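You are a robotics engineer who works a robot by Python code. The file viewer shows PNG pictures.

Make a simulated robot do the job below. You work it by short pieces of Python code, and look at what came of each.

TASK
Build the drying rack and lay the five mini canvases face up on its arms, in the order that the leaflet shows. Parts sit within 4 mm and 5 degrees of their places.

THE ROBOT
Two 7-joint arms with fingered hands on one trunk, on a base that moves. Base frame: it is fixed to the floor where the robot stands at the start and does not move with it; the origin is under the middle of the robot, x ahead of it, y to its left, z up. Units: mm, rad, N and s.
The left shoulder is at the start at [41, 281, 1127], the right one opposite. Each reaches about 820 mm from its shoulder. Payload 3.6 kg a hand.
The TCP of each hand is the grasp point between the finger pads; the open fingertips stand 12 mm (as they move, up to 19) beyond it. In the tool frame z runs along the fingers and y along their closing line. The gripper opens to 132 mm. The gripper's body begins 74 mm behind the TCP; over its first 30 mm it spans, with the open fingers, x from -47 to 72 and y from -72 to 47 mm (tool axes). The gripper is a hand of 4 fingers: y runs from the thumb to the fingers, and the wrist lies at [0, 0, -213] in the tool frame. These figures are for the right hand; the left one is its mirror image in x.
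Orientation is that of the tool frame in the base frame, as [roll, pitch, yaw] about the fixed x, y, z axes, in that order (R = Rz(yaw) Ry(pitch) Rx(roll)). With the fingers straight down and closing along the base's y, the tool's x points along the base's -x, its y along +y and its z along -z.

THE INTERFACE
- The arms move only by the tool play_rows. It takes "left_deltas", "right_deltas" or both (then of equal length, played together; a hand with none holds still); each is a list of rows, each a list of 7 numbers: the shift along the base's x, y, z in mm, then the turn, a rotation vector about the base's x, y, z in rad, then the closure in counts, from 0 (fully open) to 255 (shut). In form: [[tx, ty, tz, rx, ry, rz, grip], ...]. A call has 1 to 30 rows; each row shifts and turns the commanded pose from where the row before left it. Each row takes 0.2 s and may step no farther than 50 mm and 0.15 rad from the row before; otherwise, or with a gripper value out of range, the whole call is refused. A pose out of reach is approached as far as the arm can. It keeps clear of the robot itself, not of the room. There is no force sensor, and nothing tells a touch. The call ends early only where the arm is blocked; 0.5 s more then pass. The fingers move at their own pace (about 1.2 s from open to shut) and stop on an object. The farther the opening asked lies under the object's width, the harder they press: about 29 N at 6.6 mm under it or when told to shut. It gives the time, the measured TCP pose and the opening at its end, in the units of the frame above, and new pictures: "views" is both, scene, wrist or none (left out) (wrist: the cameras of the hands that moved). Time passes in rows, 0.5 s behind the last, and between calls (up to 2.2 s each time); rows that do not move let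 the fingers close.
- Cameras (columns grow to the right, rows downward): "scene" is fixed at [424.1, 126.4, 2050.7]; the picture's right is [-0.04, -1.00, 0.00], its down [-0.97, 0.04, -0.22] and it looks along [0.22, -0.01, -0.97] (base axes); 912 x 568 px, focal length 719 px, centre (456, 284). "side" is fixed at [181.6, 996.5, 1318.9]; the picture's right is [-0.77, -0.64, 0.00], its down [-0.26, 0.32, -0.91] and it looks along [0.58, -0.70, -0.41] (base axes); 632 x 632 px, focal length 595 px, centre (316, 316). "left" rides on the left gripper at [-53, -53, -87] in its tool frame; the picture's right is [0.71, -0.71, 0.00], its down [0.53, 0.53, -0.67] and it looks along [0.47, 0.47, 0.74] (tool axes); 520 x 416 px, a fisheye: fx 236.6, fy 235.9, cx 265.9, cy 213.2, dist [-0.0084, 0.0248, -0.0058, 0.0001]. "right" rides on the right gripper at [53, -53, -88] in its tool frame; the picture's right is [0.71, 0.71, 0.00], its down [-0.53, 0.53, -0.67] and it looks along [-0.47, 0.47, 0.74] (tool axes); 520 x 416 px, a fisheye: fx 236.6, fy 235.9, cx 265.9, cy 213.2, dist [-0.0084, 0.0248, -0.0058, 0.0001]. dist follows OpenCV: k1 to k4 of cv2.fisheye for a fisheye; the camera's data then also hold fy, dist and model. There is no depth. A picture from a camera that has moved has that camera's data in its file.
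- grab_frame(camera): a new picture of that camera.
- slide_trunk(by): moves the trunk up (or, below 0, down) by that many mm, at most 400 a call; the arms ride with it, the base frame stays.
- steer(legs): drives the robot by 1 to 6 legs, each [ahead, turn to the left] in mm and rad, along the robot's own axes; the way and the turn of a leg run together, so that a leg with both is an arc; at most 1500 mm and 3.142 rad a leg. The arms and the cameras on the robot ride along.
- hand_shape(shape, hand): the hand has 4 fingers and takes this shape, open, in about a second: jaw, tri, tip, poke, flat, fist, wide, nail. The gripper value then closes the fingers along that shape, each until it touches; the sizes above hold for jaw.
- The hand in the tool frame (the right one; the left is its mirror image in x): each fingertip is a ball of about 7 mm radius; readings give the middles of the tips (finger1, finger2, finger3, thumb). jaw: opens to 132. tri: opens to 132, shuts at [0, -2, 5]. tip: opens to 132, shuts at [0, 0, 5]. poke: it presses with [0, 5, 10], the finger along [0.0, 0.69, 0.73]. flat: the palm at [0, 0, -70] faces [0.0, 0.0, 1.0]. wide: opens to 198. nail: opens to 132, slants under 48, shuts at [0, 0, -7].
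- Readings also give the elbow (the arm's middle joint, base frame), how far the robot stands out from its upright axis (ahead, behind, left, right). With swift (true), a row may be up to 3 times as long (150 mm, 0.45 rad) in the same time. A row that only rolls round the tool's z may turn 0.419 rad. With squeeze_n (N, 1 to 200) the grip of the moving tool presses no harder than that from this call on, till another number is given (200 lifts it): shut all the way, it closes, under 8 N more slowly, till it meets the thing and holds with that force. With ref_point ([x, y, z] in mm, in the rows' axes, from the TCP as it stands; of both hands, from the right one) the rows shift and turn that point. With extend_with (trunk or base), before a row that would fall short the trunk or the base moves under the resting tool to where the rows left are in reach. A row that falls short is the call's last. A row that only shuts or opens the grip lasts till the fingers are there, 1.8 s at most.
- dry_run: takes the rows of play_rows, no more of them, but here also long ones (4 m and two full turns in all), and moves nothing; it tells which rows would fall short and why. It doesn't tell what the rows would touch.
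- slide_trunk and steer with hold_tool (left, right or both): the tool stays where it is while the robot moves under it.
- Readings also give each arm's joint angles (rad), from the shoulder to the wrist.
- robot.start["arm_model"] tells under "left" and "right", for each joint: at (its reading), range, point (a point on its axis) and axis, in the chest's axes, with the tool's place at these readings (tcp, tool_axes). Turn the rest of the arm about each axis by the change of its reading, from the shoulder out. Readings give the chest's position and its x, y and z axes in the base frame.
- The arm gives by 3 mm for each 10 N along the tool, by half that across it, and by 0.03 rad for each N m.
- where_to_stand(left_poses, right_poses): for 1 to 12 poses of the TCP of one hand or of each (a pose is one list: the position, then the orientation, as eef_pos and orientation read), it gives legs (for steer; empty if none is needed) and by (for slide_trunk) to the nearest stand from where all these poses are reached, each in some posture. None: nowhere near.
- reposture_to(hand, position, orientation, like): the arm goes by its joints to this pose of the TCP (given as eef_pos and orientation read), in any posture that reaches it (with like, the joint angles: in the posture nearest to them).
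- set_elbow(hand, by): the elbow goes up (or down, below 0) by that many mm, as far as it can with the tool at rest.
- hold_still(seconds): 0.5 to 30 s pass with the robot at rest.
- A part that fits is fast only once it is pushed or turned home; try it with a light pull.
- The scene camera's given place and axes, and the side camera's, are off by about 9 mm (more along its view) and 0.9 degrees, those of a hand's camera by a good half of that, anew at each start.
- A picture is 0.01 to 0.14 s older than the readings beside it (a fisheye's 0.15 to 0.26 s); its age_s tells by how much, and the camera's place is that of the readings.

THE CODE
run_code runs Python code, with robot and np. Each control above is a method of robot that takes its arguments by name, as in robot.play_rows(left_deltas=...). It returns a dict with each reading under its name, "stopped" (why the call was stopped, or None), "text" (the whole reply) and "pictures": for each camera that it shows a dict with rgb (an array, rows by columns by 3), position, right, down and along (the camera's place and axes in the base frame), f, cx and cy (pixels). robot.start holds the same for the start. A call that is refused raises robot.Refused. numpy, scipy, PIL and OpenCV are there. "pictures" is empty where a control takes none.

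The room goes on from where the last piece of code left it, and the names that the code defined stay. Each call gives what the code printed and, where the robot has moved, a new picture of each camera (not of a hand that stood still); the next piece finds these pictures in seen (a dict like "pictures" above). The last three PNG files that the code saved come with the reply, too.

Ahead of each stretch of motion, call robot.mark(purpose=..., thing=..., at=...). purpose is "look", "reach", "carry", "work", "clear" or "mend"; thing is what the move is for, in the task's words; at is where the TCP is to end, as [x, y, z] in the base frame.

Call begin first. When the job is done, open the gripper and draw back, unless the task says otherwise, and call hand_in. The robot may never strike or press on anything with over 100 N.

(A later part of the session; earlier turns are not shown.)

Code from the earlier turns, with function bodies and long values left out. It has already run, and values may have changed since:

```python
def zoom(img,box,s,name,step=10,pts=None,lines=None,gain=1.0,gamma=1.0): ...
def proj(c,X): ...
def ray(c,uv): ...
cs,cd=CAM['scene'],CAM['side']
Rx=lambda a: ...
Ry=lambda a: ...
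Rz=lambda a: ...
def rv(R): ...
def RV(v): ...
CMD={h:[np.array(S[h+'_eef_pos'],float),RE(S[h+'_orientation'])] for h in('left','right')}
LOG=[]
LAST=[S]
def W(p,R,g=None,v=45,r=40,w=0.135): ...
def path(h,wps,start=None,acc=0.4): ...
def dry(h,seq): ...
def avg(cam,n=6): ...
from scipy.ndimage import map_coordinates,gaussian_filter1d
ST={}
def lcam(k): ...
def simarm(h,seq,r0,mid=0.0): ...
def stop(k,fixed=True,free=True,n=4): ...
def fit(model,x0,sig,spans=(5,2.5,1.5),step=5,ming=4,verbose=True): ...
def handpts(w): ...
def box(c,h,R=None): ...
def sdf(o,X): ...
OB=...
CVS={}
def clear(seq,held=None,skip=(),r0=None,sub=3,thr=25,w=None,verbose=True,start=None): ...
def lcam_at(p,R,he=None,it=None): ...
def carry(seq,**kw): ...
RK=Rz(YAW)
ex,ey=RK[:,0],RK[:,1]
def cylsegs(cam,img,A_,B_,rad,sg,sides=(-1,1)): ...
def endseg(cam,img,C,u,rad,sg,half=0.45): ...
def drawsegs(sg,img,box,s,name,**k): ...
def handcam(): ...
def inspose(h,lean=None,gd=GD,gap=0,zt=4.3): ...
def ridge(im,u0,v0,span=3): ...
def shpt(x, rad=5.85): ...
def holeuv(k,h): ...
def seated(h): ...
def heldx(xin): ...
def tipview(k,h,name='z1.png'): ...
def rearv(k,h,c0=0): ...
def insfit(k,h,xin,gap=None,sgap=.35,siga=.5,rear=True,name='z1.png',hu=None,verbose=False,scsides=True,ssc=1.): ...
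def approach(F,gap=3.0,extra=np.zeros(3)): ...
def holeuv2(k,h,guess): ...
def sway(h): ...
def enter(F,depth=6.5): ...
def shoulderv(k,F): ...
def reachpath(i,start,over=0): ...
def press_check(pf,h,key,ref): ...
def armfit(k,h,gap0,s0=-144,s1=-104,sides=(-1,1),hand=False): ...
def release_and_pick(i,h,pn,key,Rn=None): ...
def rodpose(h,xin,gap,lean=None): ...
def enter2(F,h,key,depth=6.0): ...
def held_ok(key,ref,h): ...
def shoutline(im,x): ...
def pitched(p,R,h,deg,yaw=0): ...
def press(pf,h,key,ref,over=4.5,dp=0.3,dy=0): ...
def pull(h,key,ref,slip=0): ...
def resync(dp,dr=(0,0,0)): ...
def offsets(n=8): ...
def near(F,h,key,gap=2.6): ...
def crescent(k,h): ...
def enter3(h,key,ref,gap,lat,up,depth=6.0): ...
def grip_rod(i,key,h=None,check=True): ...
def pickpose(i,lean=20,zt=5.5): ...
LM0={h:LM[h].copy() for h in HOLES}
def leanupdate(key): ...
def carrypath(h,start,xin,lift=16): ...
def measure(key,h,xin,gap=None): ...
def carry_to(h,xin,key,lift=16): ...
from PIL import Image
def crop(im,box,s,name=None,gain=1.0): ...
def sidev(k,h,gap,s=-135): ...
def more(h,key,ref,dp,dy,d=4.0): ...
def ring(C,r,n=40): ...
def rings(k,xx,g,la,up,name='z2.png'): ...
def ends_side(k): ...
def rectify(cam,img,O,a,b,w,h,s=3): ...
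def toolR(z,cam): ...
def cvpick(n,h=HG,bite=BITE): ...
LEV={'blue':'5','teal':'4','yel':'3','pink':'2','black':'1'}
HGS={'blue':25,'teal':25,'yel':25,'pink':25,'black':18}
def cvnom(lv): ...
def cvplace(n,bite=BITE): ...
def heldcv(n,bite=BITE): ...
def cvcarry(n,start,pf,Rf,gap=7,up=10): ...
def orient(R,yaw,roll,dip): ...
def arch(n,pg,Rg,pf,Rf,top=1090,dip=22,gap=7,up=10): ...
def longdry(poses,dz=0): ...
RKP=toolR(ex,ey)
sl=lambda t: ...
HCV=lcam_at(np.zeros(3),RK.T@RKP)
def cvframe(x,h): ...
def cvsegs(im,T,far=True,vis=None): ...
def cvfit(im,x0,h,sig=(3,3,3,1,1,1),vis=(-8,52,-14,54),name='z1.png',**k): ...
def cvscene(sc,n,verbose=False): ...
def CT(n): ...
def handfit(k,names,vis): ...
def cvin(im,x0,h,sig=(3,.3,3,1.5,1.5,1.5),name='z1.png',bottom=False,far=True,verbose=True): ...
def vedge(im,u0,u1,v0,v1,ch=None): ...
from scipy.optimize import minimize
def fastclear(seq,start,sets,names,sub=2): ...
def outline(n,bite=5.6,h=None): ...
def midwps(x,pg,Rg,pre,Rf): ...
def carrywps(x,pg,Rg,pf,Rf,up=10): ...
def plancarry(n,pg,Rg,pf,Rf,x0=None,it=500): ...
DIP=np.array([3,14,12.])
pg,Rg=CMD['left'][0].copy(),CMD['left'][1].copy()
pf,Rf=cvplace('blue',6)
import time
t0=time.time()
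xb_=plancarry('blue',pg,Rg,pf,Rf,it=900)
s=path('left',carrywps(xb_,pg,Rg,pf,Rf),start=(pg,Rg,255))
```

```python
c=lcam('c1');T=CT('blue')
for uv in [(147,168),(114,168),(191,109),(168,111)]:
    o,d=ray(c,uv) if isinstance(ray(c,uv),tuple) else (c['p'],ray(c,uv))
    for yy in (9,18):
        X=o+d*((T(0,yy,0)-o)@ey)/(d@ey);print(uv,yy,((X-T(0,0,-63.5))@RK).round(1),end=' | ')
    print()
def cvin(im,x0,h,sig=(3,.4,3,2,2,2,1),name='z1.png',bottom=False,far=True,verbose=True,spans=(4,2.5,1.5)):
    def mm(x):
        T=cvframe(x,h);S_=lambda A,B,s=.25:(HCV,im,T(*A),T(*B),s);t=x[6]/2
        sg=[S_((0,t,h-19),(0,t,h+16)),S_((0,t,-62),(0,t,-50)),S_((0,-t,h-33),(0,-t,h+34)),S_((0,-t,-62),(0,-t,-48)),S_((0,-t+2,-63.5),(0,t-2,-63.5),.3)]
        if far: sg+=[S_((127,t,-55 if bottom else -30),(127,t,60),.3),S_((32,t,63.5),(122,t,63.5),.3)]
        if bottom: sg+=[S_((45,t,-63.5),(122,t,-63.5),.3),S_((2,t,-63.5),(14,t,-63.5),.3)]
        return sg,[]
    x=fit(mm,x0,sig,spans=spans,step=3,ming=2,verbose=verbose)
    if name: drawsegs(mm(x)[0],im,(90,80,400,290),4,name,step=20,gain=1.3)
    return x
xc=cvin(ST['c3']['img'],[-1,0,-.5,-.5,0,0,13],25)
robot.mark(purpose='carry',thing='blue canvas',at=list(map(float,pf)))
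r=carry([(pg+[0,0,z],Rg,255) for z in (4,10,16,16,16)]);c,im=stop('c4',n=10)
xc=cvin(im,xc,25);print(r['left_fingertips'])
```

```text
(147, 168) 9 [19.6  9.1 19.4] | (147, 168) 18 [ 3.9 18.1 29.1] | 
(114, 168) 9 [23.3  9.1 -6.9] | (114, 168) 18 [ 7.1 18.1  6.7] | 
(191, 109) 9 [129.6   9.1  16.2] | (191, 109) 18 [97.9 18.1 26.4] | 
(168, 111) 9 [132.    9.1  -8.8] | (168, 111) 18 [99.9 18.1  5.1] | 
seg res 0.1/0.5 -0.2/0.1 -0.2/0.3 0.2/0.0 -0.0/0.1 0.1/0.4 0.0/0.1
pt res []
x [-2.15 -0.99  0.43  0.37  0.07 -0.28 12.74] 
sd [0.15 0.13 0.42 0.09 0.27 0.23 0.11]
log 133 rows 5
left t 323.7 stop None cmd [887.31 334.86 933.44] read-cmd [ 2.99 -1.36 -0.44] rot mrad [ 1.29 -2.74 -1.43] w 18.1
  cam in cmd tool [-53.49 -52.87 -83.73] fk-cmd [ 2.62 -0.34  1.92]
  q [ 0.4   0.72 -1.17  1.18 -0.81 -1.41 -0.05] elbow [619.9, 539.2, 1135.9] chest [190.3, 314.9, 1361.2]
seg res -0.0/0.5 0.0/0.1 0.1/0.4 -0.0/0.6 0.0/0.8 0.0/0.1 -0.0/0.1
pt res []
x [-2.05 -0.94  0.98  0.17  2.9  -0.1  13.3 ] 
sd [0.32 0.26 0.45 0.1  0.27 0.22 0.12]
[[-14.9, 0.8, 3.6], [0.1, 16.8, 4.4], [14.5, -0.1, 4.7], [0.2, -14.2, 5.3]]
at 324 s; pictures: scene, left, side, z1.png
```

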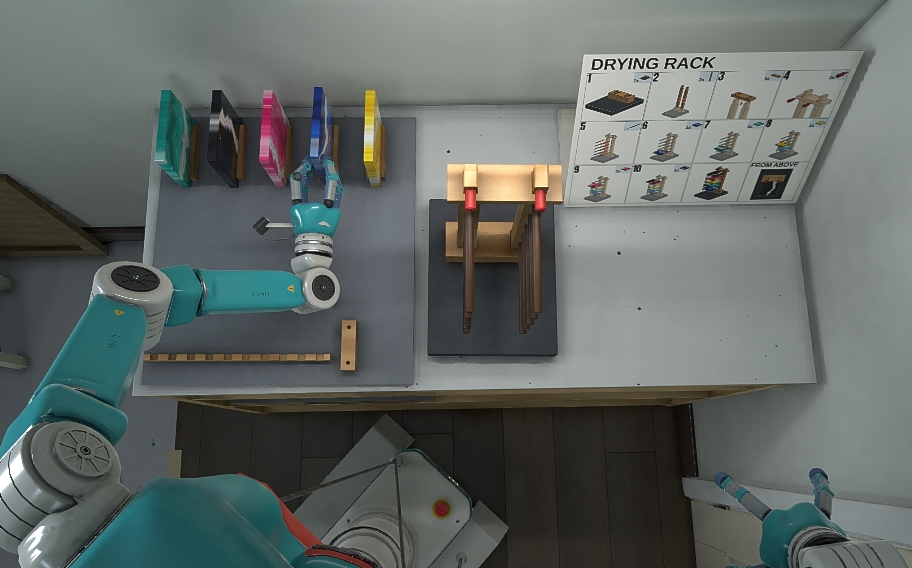

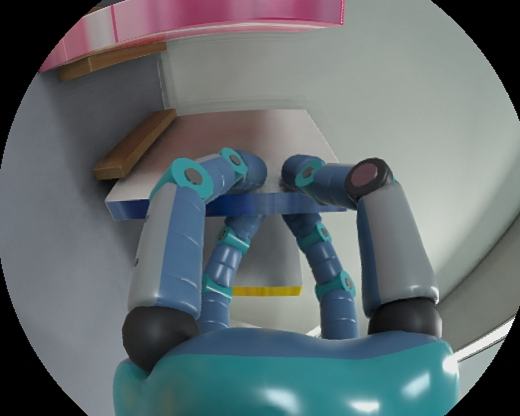

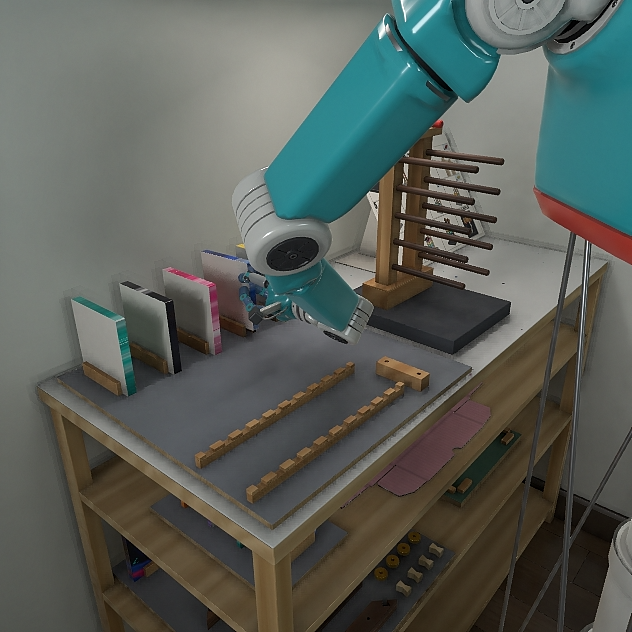

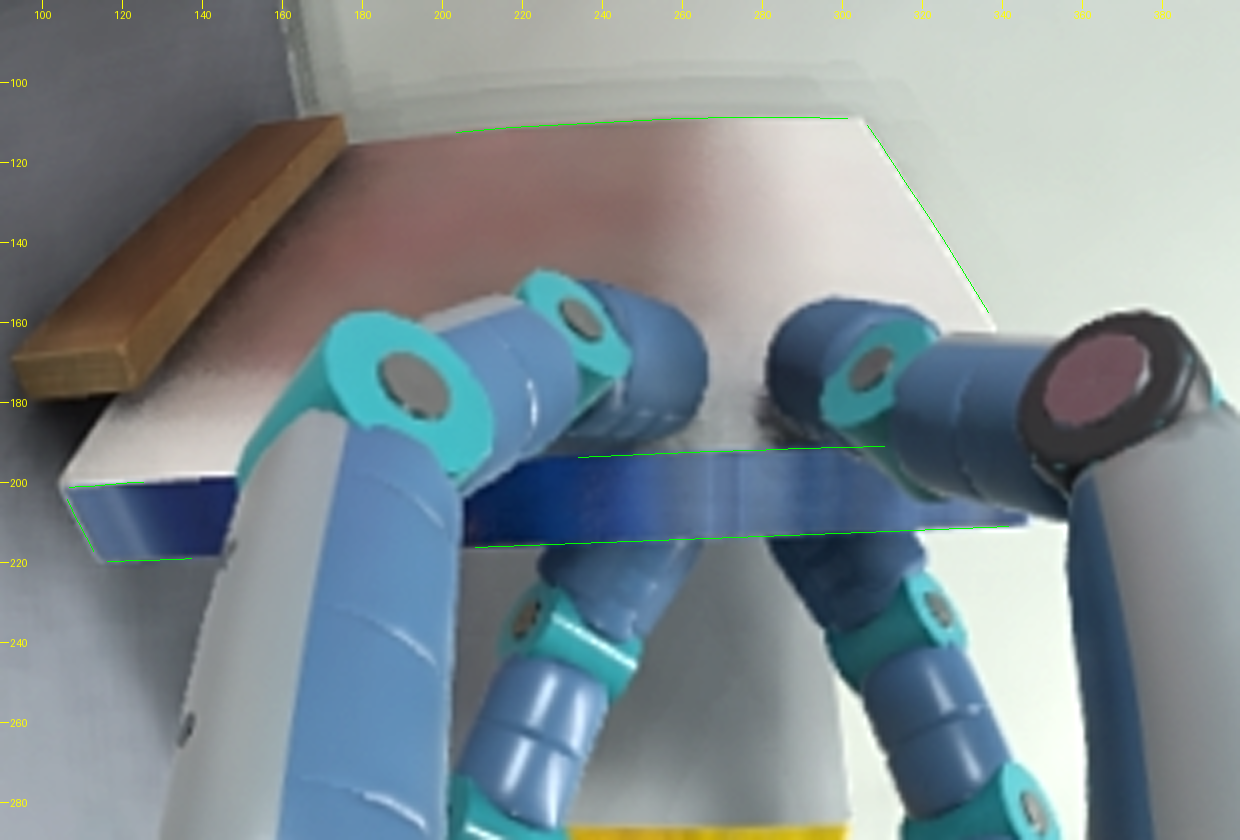

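```python
im=avg('left',6)['rgb'];x2=cvin(im,xc,25,name=None,verbose=False);print(x2)
r=robot.hold_still(seconds=1.0);print(r['clock'] if 'clock' in r else r['text'][:20]);im=avg('left',6)['rgb'];x3=cvin(im,x2,25,verbose=False);print(x3)
```

```text
[-2.07 -0.91  0.98  0.18  2.89 -0.07 13.22]
324.7
[-2.1  -0.92  1.01  0.18  2.97 -0.05 13.24]
at 325 s; pictures: scene, side, z1.png
```

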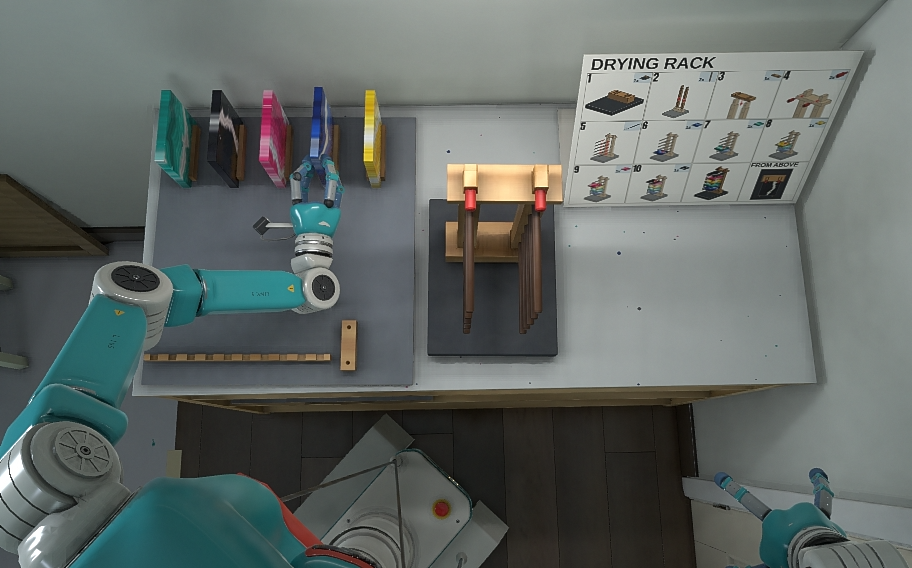

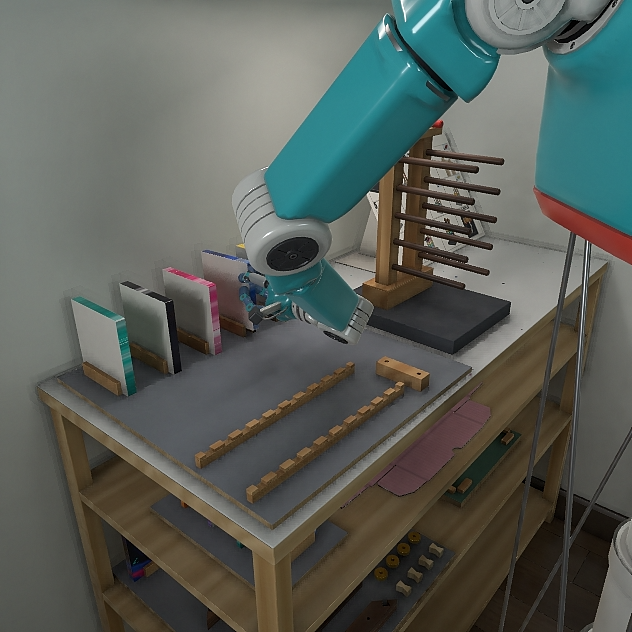

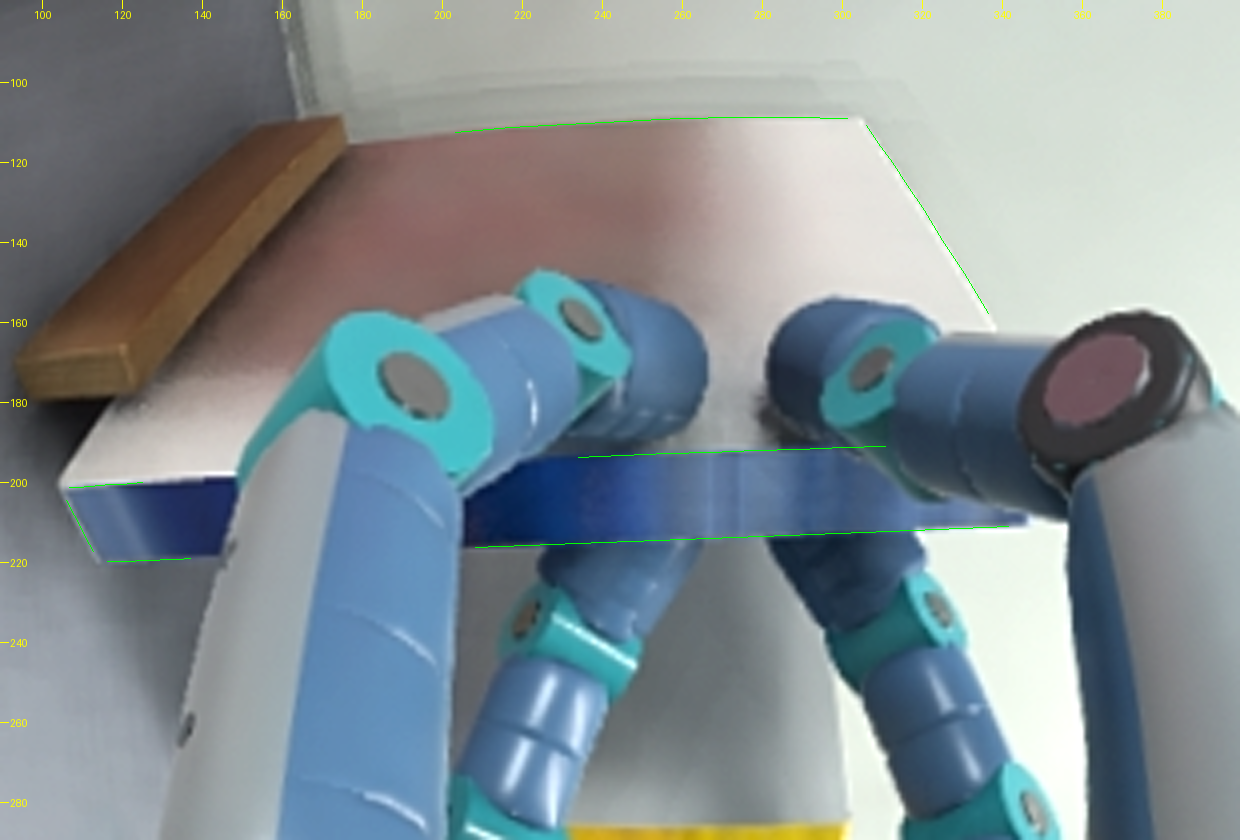

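```python
def droopR(Rf,deg): return RV(-np.radians(deg)*ex)@Rf      # far edge up by deg
print((droopR(Rf,3))[:,2])
pre=pf+140*ey-11*ex+[0,0,11];Rp=droopR(Rf,2.5)
wp=[W(pg+[0,0,39],Rg,v=16,r=8)]+midwps(xb_+np.tile([0,0,5,0,0,0],3),pg,Rg,pre,Rf)+[W(pre,Rp,w=.13)]
s=path('left',wp);s+=s[-1:]*2
f2=clear(s,held=heldcv('blue',6),w=20,skip=('blue','slotblue','table'),thr=30)
t=dry('left',s);assert t.startswith('every'),t
r=carry(s);c,im=stop('c5',n=10)
xc=cvin(im,[-2,-1,0.5,-2.5,1,0,13.2],25,bottom=True,spans=(7,4,2.5,1.5));print(r['left_fingertips'])
```

```text
[-0.04 -1.    0.05]
rows 21 {('arm', 'table'): (47.2, 0), ('arm', 'holder'): (34.6, 0), ('arm', 'railF'): (28.6, 0), ('held', 'slotyel'): (26.0, 4), ('held', 'yel'): (21.7, 5), ('hand', 'railF'): (8.6, 20), ('held', 'postL'): (27.2, 18), ('held', 'armL4'): (29.0, 18)} 
 margins [1.2  1.13 1.03 0.53 0.58 0.56 0.5 ] ikerr 0.0 qend [ 0.46  0.99 -1.53  1.25 -2.26 -1.11  2.49] elbow [ 654.  590. 1196.]
log 134 rows 21
left t 329.4 stop None cmd [699.15 252.8  949.61] read-cmd [ 2.05 -0.9   0.39] rot mrad [ 5.57 -0.54  1.06] w 18.4
  cam in cmd tool [-50.58 -54.37 -86.48] fk-cmd [ 2.86 -0.94  2.33]
  q [ 0.46  1.   -1.52  1.25 -2.27 -1.09  2.5 ] elbow [651.8, 592.3, 1197.9] chest [190.3, 315.0, 1361.5]
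seg res -0.1/0.4 0.5/0.4 0.1/0.8 0.0/0.1 0.2/0.7 0.4/0.7 -0.0/0.1 -0.1/0.5 -0.4/0.0
pt res []
x [-6.58  1.95 -2.84 -3.25 -3.78 -4.18 11.06] 
sd [0.2  0.17 0.34 0.12 0.19 0.15 0.11]
[[-14.9, 0.8, 3.6], [0.1, 16.8, 4.4], [16.1, -0.4, 5.5], [0.2, -14.2, 5.3]]
at 329 s; pictures: scene, left, side, z1.png
```

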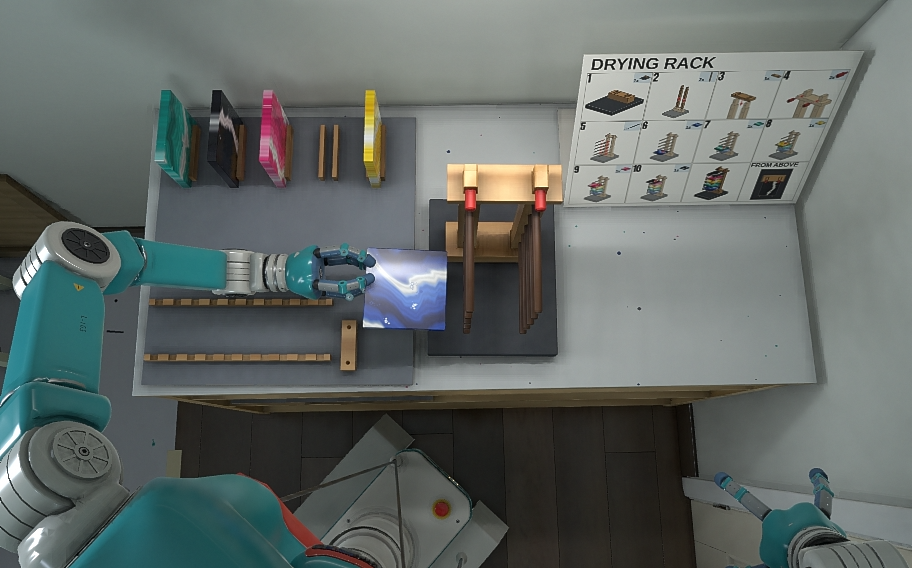

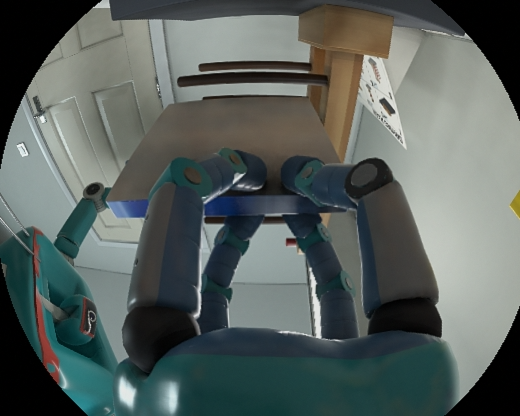

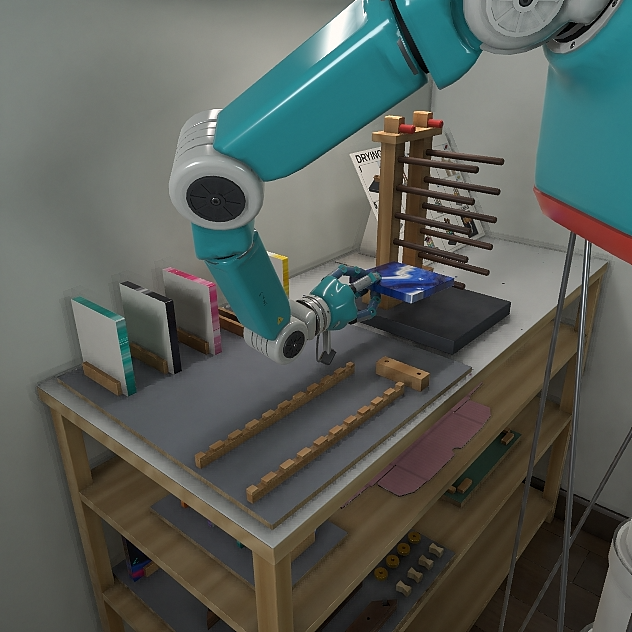

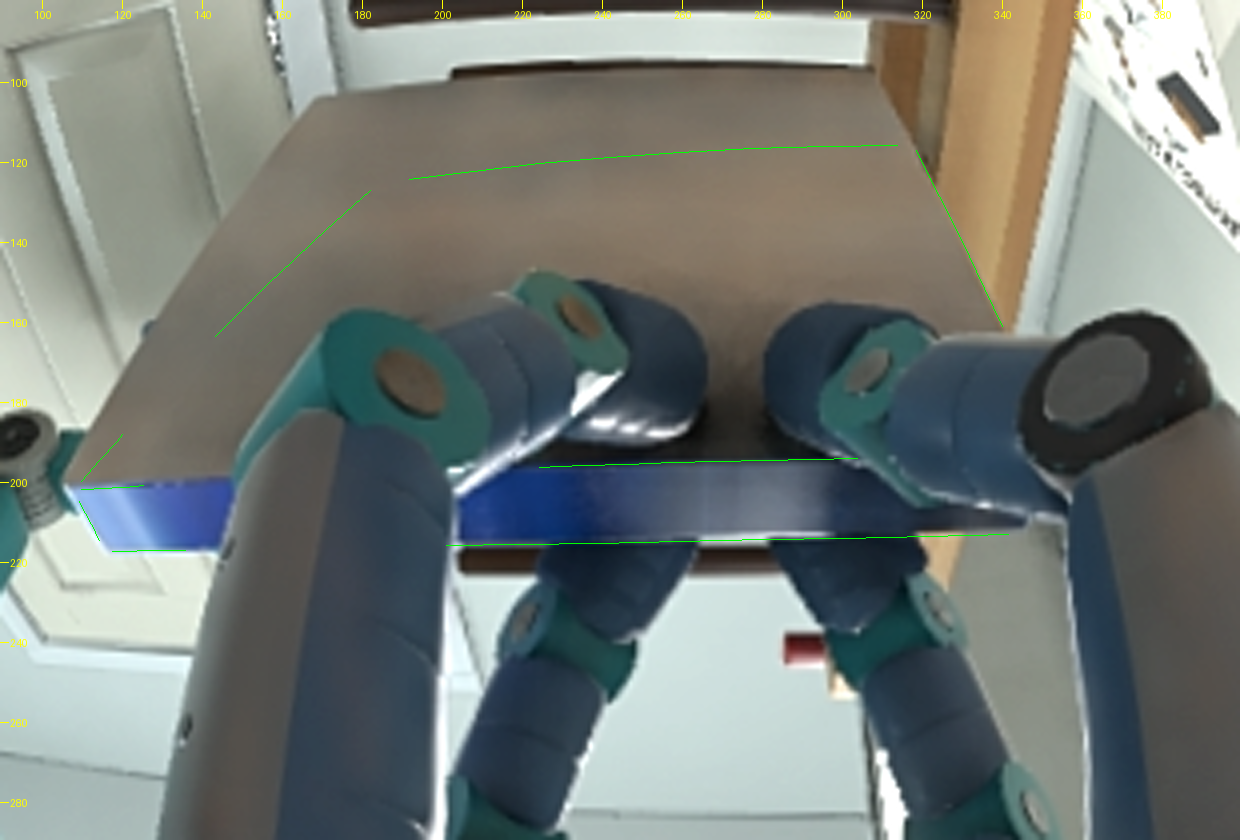

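```python
xc=cvin(im,[-2,-1,0.5,5.5,2,0,12],25,bottom=True,spans=(5,3,2,1.5))
RHC=RK.T@RKP      # hand frame -> tool
def cvworld(x,h,p,R):
    """centre and axes (lying frame: x back, y left, z up) of the held canvas"""
    Rh=R@RHC.T;Q=Rh@Rz(x[3])@Ry(x[4])@Rx(x[5]);C=p+Rh@cvframe(x,h)(63.5,0,0)
    return C,np.c_[Q[:,2],-Q[:,0],-Q[:,1]]
def angs(A): 
    v=np.degrees(rv(RK.T@A));return v.round(2)
st=ST['c5'];C,A_=cvworld(xc,25,st['p'],st['R']);print('by hand camera',C,angs(A_))
def cvfixed(k,C,A,t=15,sig=(2,2,2,1.5,1.5,1.5),name='z2.png',use=None,side=True):
    st=ST[k]
    def mm(x):
        Q=RK@RV(np.radians(x[3:6]))@RK.T@A;O=C+RK@x[:3];T=lambda a,b,z:O+Q@np.array([a,b,z]);h=t/2;e=63.5
        sg=[(cs,st['sc'],T(*a),T(*b),.2) for a,b in (use or [((e,35,h),(e,-60,h)),((-e,60,-h),(-e,-60,-h)),((60,-e,h),(-60,-e,h)),((-12,e,h),(-60,e,h))])]
        if side: sg+=[(cd,st['sd'],T(*a),T(*b),.25) for a,b in [((-e,58,-h),(-e,-58,-h)),((-58,-e,h),(50,-e,h)),((-58,e,-h),(-5,e,-h))]]
        return sg,[]
    x=fit(mm,np.zeros(6),sig,spans=(3,2,1.5),step=3,ming=2)
    if name:
        u,v=proj(cs,C).astype(int);a=drawsegs(mm(x)[0],st['sc'],(u-60,v-60,u+60,v+60),6,None);u,v=proj(cd,C).astype(int);b=drawsegs(mm(x)[0],st['sd'],(u-55,v-60,u+55,v+60),6,None)
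        Image.fromarray(np.hstack([np.array(a),np.array(b)])).save(name)
    return C+RK@x[:3],RK@RV(np.radians(x[3:6]))@RK.T@A
C2,A2=cvfixed('c5',C,A_,t=xc[6]);print('by fixed cameras',C2,angs(A2))
```

```text
seg res 0.0/0.4 -0.3/0.3 -0.2/0.8 0.2/0.1 -1.3/0.4 0.2/0.9 0.3/0.5 -0.2/0.2 0.9/0.2
pt res []
x [-1.68 -2.23 -1.2   7.2   1.24 -0.15 13.5 ] 
sd [0.31 0.27 0.39 0.13 0.2  0.21 0.14]
by hand camera [670.34 192.28 946.59] [ 5.02  0.19 -1.17]
seg res -1.0/0.3 0.8/0.3 -0.2/0.2 0.3/0.3 -0.3/0.3 -0.1/0.5 -0.2/0.2
pt res []
x [ 3.02 -0.17 -0.8  -1.15  0.64 -0.11] 
sd [0.27 0.15 0.31 0.19 0.4  0.2 ]
by fixed cameras [673.35 192.   945.79] [ 3.87  0.81 -1.31]
at 329 s; pictures: z1.png, z2.png
```

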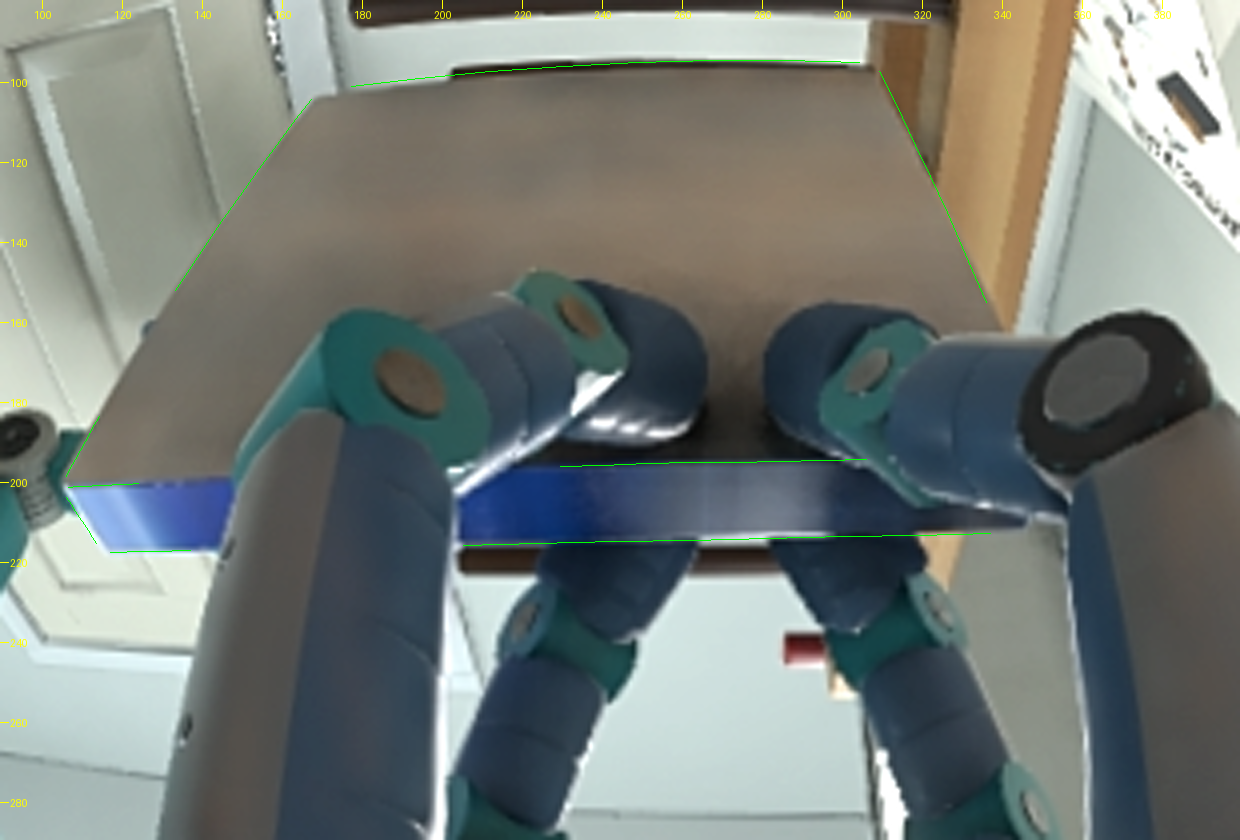

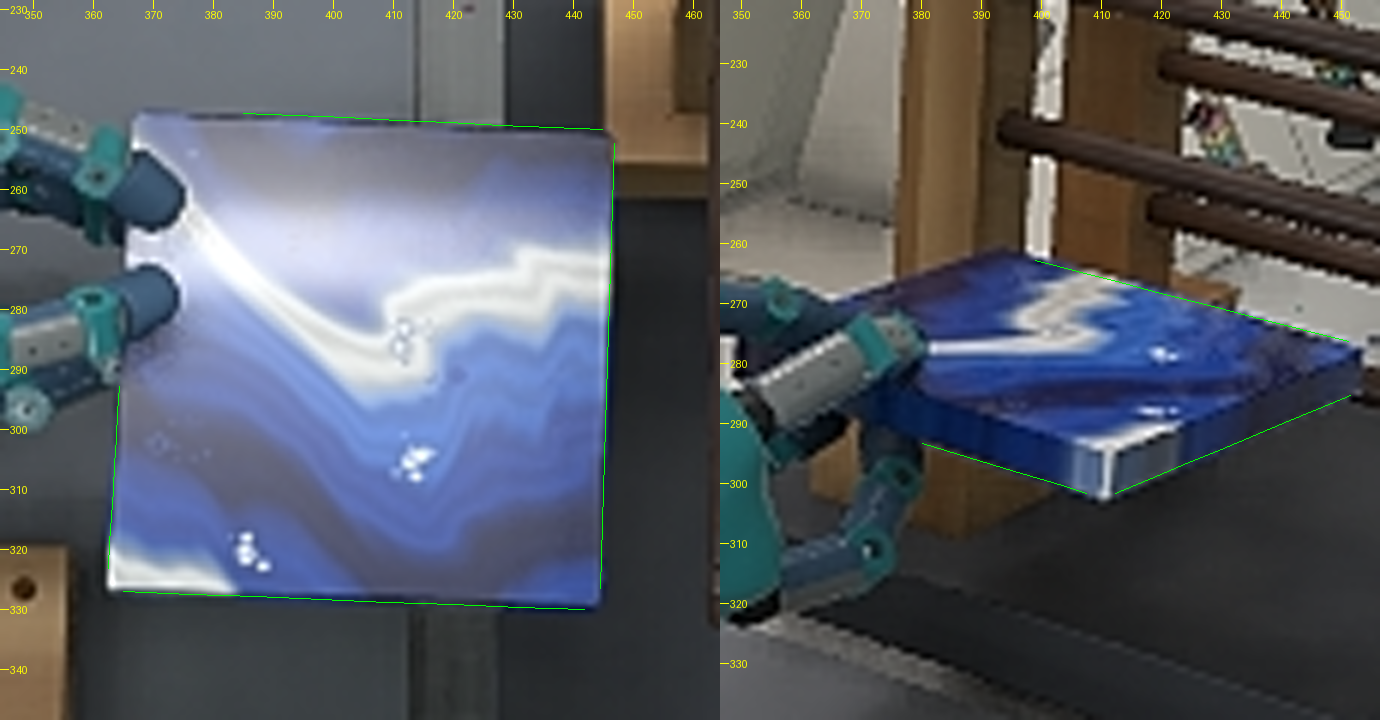

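```python
USE=[((63.5,35,6.5),(63.5,-60,6.5)),((-63.5,60,6.5),(-63.5,-60,6.5)),((60,-63.5,6.5),(-60,-63.5,6.5)),((-12,63.5,6.5),(-60,63.5,6.5))]
C2,A2=cvfixed('c5',C2,A2,t=13,use=USE,name=None);print(C2,angs(A2))
def Aof(roll,pitch,yaw): return RK@RV(np.radians([roll,pitch,yaw]))
def cvtarget(n):
    C=cvnom(LEV[n]);return C-ex*0.55*(C[2]-855)*0.015+[0,0,-1.1]
def moveto(Cm,Am,Cd,Ad,base=None):
    p,R=base or CMD['left'];dR=Ad@Am.T;return Cd+dR@(p-Cm),dR@R
a2=angs(A2);Am=Aof(a2[0],0.4,a2[2]);Cm=C2+[0,0,0.3];Ct=cvtarget('blue');Ad=Aof(2.9,-0.85,0)
P1=moveto(Cm,Am,Ct+112*ey-7*ex+[0,0,10.5],Ad);P2=moveto(Cm,Am,Ct+24*ey-5*ex+[0,0,10.5],Ad);P3=moveto(Cm,Am,Ct+4*ey-1.5*ex+[0,0,7.5],Ad)
s=path('left',[W(*P1,v=30,r=12),W(*P2,v=34,r=10),W(*P3,v=16)]);s+=s[-1:]*2
def heldof(Cm,Am,t=7.5):
    p,R=CMD['left'];g=np.linspace(-62.5,62.5,26);P_=np.array([(a,b,z) for a in g for b in g for z in(-t+1,t-1) if max(abs(a),abs(b))>62 or round(a/5+12.5)%3==0])
    X=(Cm+P_@Am.T-p)@R;return np.c_[X,np.ones(len(X))]
OB.pop('blue')
f2=clear(s,held=heldof(Cm,Am),w=16,thr=30)
print(dry('left',s),[q[0].round(1) for q in s]);print(np.degrees(np.arcsin(P3[1][2,2])))
zoom(ST['c5']['sd'],(290,320,370,390),10,'z1.png',pts=[proj(cd,ST['c5']['p']+ST['c5']['R']@np.array(q)) for q in[(-55,-50,-98),(-57,-52,-112),(-70,-65,-112)]])
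```

```text
seg res -0.2/0.3 0.1/0.3 -0.2/0.2 0.2/0.3 -0.0/0.2 -0.0/0.5 -0.0/0.2
pt res []
x [-1.3   0.08  0.19 -0.33  0.06  0.12] 
sd [0.15 0.14 0.24 0.18 0.31 0.15]
[672.05 192.12 945.98] [ 3.53  0.87 -1.19]
rows 9 {('hand', 'table'): (19.8, 6), ('hand', 'railF'): (8.7, 0), ('held', 'postL'): (12.1, 8), ('held', 'armL5'): (5.3, 1), ('held', 'armL4'): (12.2, 4), ('arm', 'table'): (44.3, 8), ('arm', 'railF'): (28.4, 8), ('held', 'postR'): (12.1, 8), ('held', 'armR5'): (3.2, 6), ('held', 'armR4'): (16.7, 4), ('hand', 'armL5'): (6.8, 6), ('hand', 'armL4'): (10.2, 8), ('arm', 'holder'): (42.1, 8), ('hand', 'block'): (22.1, 8), ('hand', 'postL'): (25.1, 8)} 
 margins [1.62 1.12 1.   1.01 0.61 0.91 0.52] ikerr 0.0 qend [ 0.65  0.72 -1.56  1.04 -2.14 -0.97  2.47] elbow [ 651.  491. 1170.]
every row is in reach [array([699.6, 242.2, 950.3]), array([700.2, 220.4, 951.3]), array([699.8, 190.6, 951.4]), array([699.3, 160.6, 951.4]), array([699.5, 133.5, 950.8]), array([700.9, 121.3, 949.2]), array([701.7, 115.8, 948.4]), array([701.7, 115.8, 948.4]), array([701.7, 115.8, 948.4])]
3.151041823649432
at 329 s; pictures: scene, side, z1.png
```

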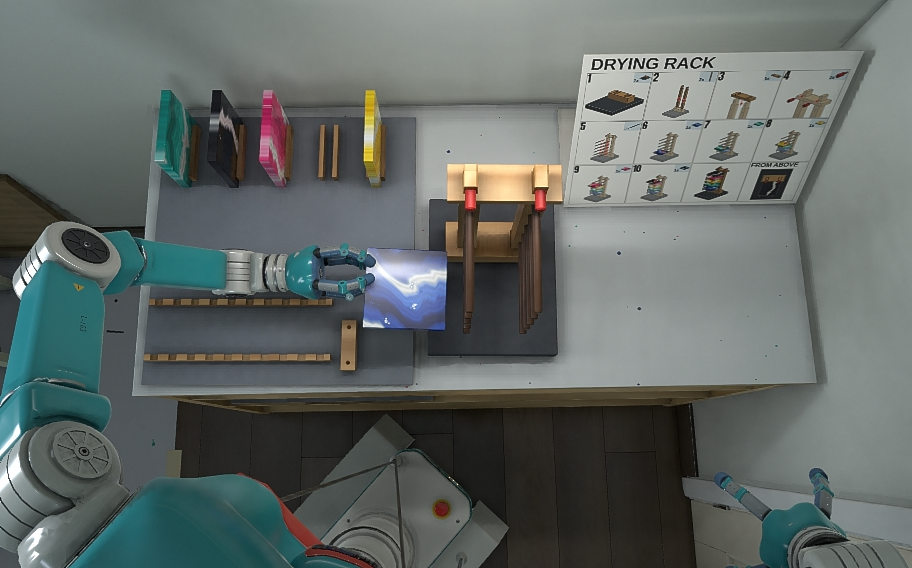

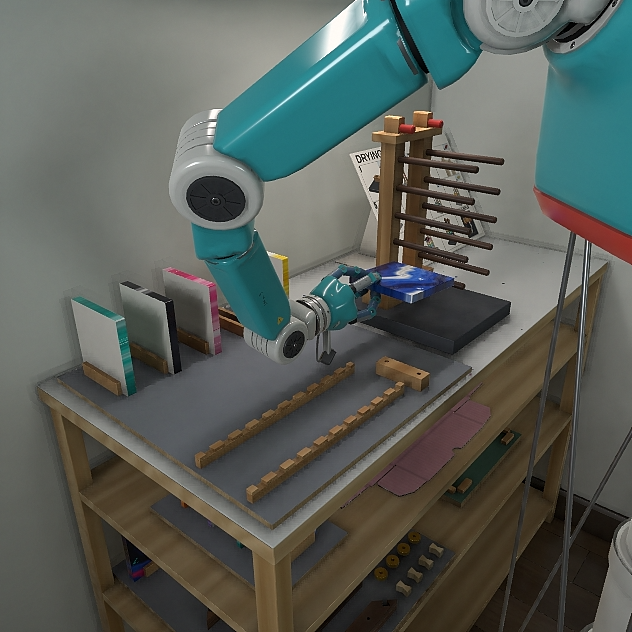

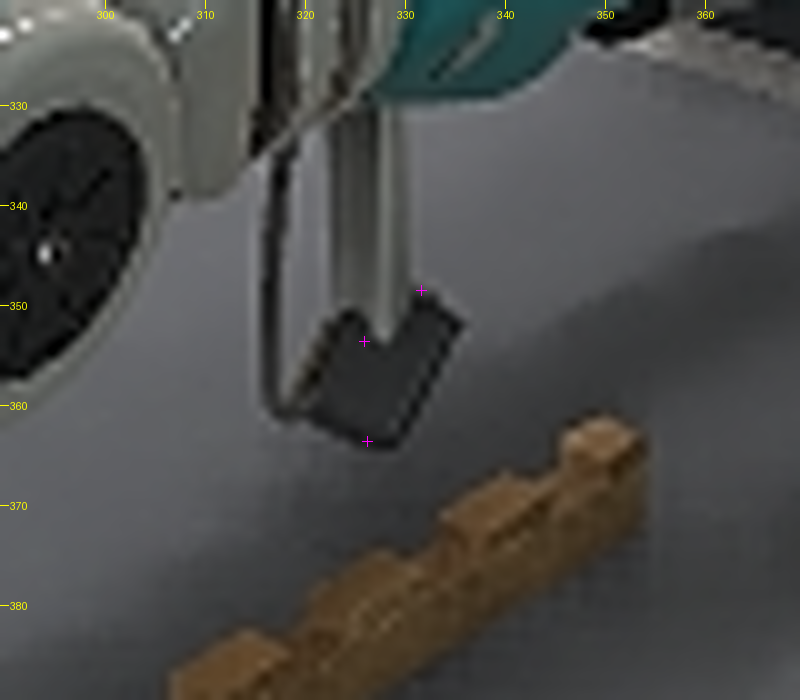

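```python
r=carry(s);c,im=stop('c6',n=12)
xc=cvin(im,[-1.7,-2,-1,6.4,1.2,0,13],25,bottom=True,spans=(3,2,1.5),far=True)
st=ST['c6'];C,A_=cvworld(xc,25,st['p'],st['R']);print('by hand camera',(C-Ct)@RK,angs(A_))
USE2=[((63.5,30,6.5),(63.5,-25,6.5)),((-63.5,36,6.5),(-63.5,-36,6.5)),((60,-63.5,6.5),(-60,-63.5,6.5)),((-12,63.5,6.5),(-60,63.5,6.5))]
C2,A2=cvfixed('c6',Ct+4*ey-1.5*ex+[0,0,7.5],Ad,t=13,use=USE2);print('fixed',(C2-Ct)@RK,angs(A2))
```

```text
log 135 rows 9
left t 331.7 stop None cmd [701.68 115.77 948.39] read-cmd [ 3.12 -0.47  1.11] rot mrad [ 3.79  4.21 -1.25] w 18.6
  cam in cmd tool [-51.45 -54.63 -88.37] fk-cmd [ 2.33 -0.45  3.34]
  q [ 0.62  0.73 -1.49  1.06 -2.21 -0.93  2.5 ] elbow [649.1, 500.6, 1166.9] chest [190.4, 314.8, 1361.5]
seg res -0.0/0.4 -0.1/0.2 -0.1/0.5 -0.0/0.6 -1.3/0.5 -0.0/0.2 0.0/0.6 -0.0/0.7 0.7/0.1
pt res []
x [-1.72 -1.89  0.15  5.68  1.6   0.63 13.19] 
sd [0.22 0.19 0.37 0.09 0.17 0.17 0.12]
by hand camera [-2.11  4.35  9.23] [ 2.76 -1.59 -0.51]
seg res -0.1/0.3 -0.1/0.3 0.3/0.6 -0.5/0.3 0.3/0.6 0.2/0.7 0.1/0.1
pt res []
x [ 1.03 -0.5  -0.12 -1.86  0.17 -0.96] 
sd [0.16 0.17 0.24 0.19 0.34 0.26]
fixed [-0.47  3.5   7.38] [ 1.04 -0.7  -0.95]
at 332 s; pictures: scene, left, side, z1.png, z2.png
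```

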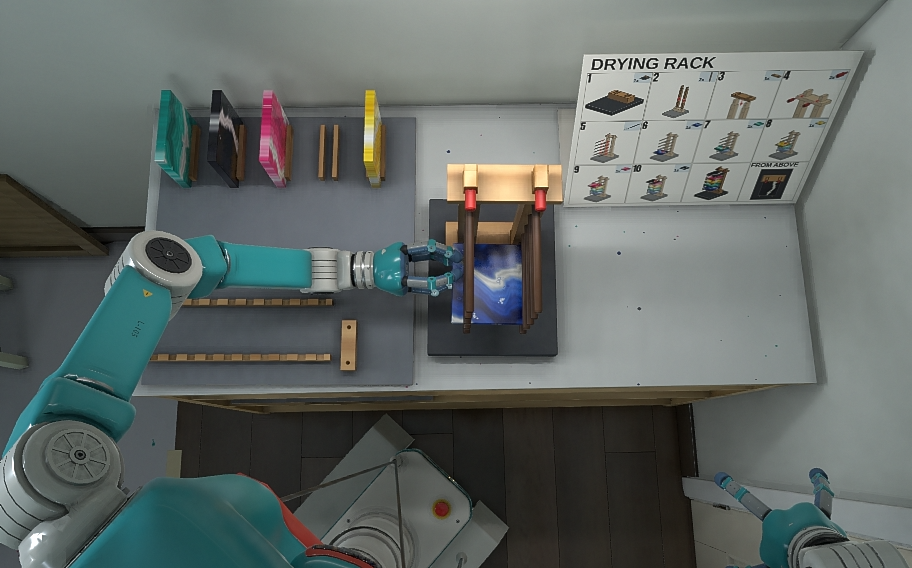

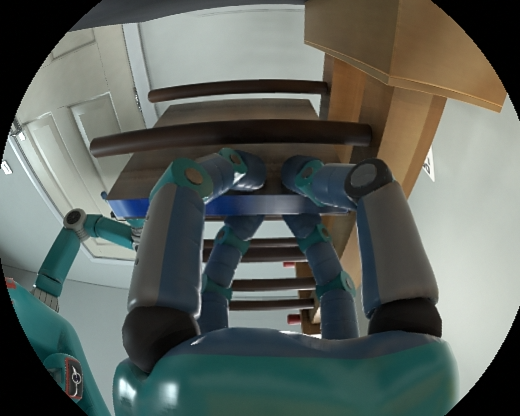

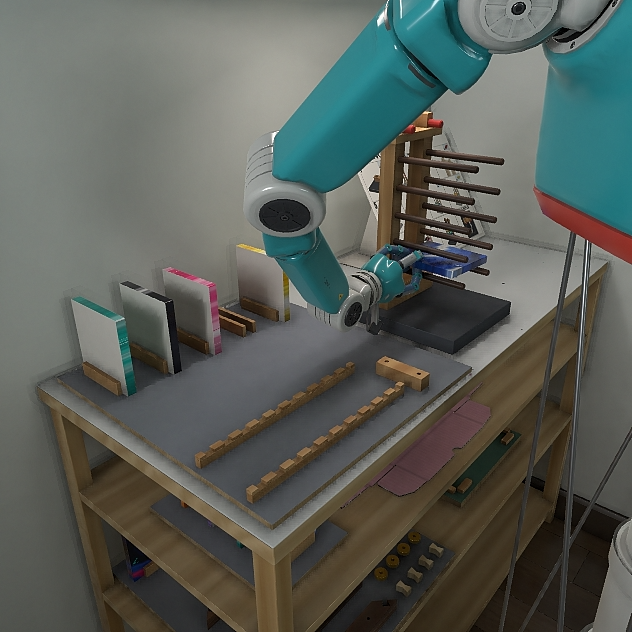

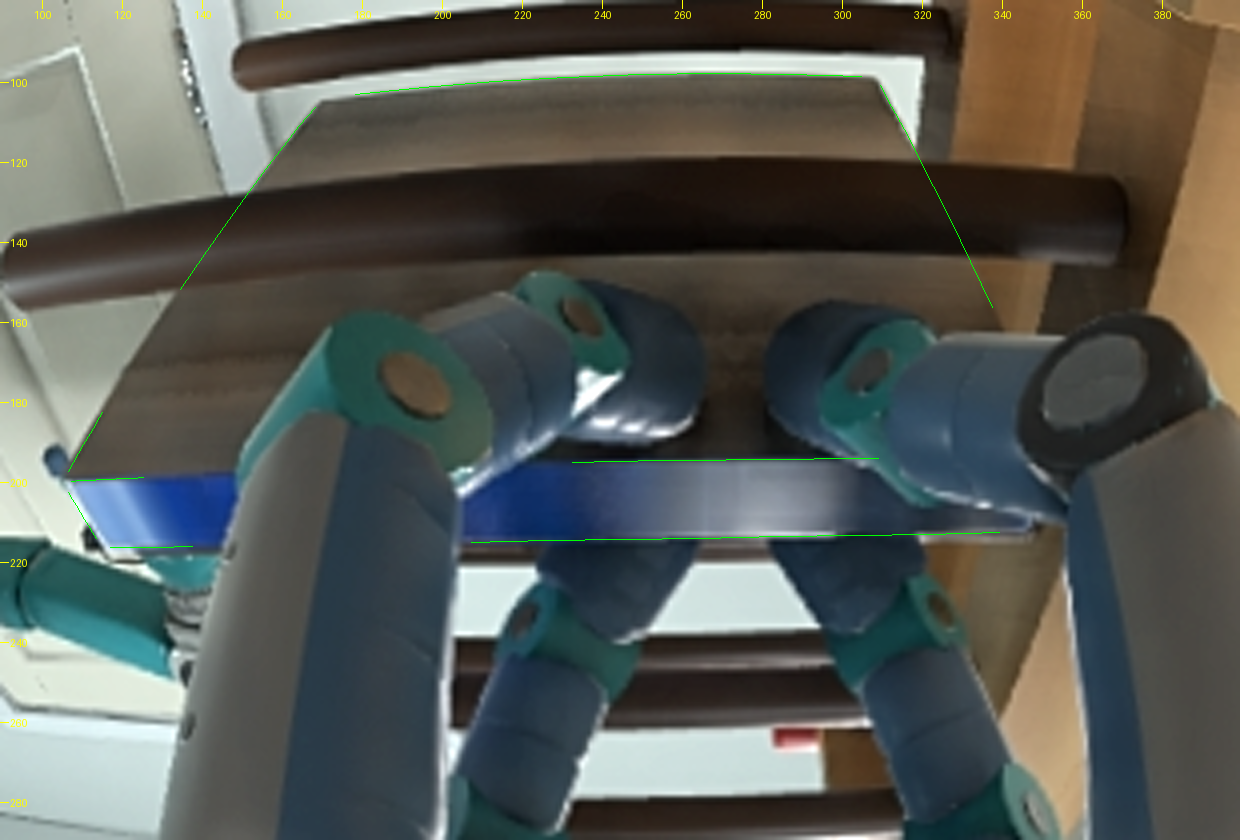

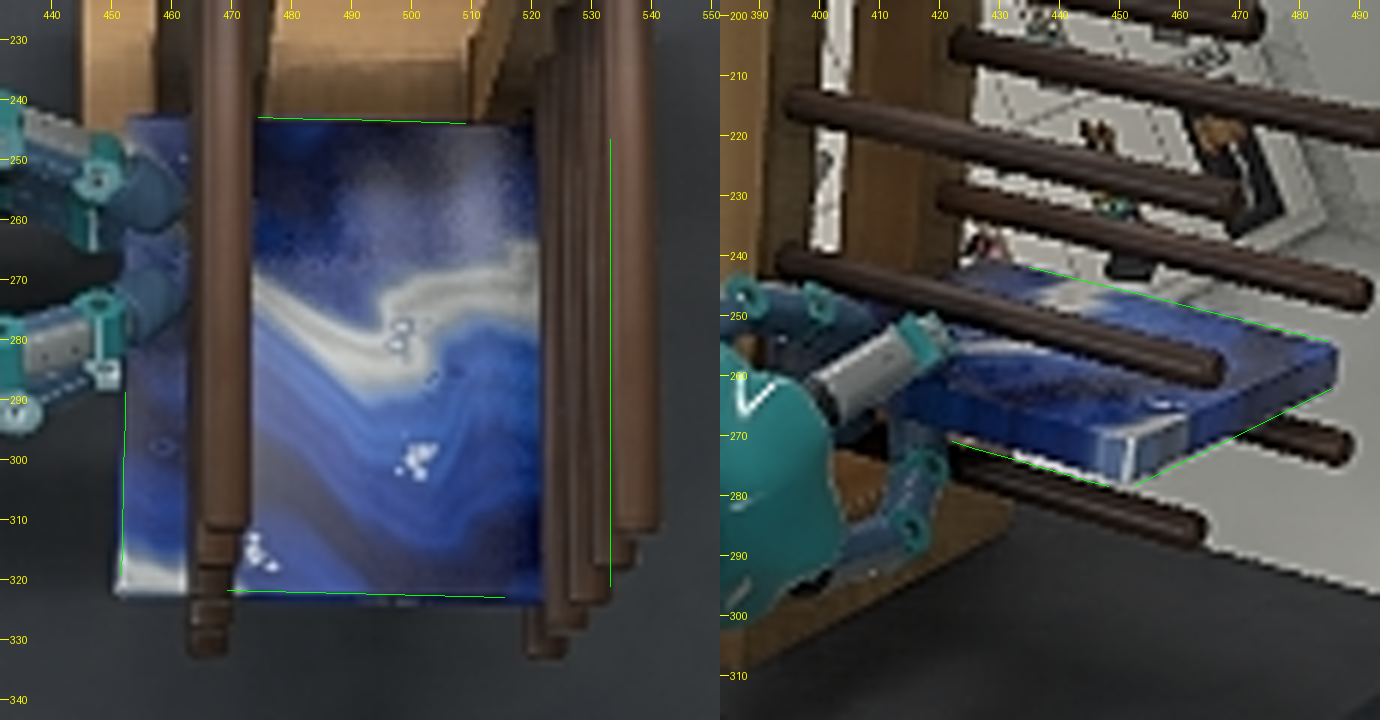

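```python
USE2=[((63.5,28,6.5),(63.5,-25,6.5)),((-63.5,30,6.5),(-63.5,-36,6.5)),((-12,63.5,6.5),(-60,63.5,6.5))]
C2,A2=cvfixed('c6',Ct+4*ey-1.5*ex+[0,0,7.5],Ad,t=13,use=USE2,name=None);print('fixed',(C2-Ct)@RK,angs(A2))
LEANR=0.85
def armline(h):
    H=LM0[h]-ex*(LM0[h][2]-855)*np.radians(LEANR);u=RK@Rz(0.6 if h[0]=='R' else -0.15)@Ry(-LEANR)@np.array([1.,0,0]);return (lambda s:H+u*s),u
def rackcam(k,lv,name='z1.png',far=True):
    st=ST[k];im=st['img']
    def mm(x):
        c=lcam_at(st['p']+RK@x[:3],RV(RK@np.radians(x[3:]))@st['R']);T,u=armline('L'+lv)
        sg=cylsegs(c,im,T(-144),T(-100),5.9,.25)+cylsegs(c,im,T(-100),T(-6),5.9,.3,(1,))+cylsegs(c,im,T(-100),T(-6),5.9,.3,(-1,))+endseg(c,im,T(-149.6),-u,5,.25)
        if far:
            T,u=armline('R'+lv);sg+=cylsegs(c,im,T(-144),T(-10),5.9,.25)+endseg(c,im,T(-149.6),-u,5,.25)
        return sg,[]
    x=fit(mm,np.zeros(6),[2,2,2,.4,.4,.4],spans=(5,3,2,1.5),step=3,ming=2)
    if name: drawsegs(mm(x)[0],im,(80,60,400,250),4,name,step=20,gain=1.5)
    return st['p']+RK@x[:3],RV(RK@np.radians(x[3:]))@st['R']
ph,Rh_=rackcam('c6','5');C,A_=cvworld(xc,25,ph,Rh_);print('hand camera vs arms',(C-Ct)@RK,angs(A_))
tips=ph+np.array(LAST[0]['left_fingertips'])@Rh_.T;print('tips from L arm axis',((tips-armline('L5')[0](-50))@RK).round(1))
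```

```text
seg res -0.1/0.3 0.0/0.2 -0.1/0.3 0.3/0.6 0.1/0.6 0.1/0.1
pt res []
x [ 1.02  0.4   0.14 -1.73  0.02 -0.62] 
sd [0.15 0.36 0.25 0.18 0.34 0.41]
fixed [-0.48  4.4   7.64] [ 1.17 -0.85 -0.6 ]
seg res 0.0/0.1 0.1/0.3 -0.2/0.3 0.1/0.2 -0.1/0.2 0.0/0.1 0.0/0.2 0.2/0.1
pt res []
x [ 2.92  3.08  0.13 -0.32  0.18  0.21] 
sd [0.74 0.51 0.26 0.09 0.12 0.24]
hand camera vs arms [1.03 7.32 9.78] [ 2.45 -1.4  -0.29]
tips from L arm axis [[-7.7 19.2 14.6]
 [-8.8 19.6 36.5]
 [14.7 19.  36. ]
 [13.6 18.  15. ]]
at 332 s; pictures: z1.png
```

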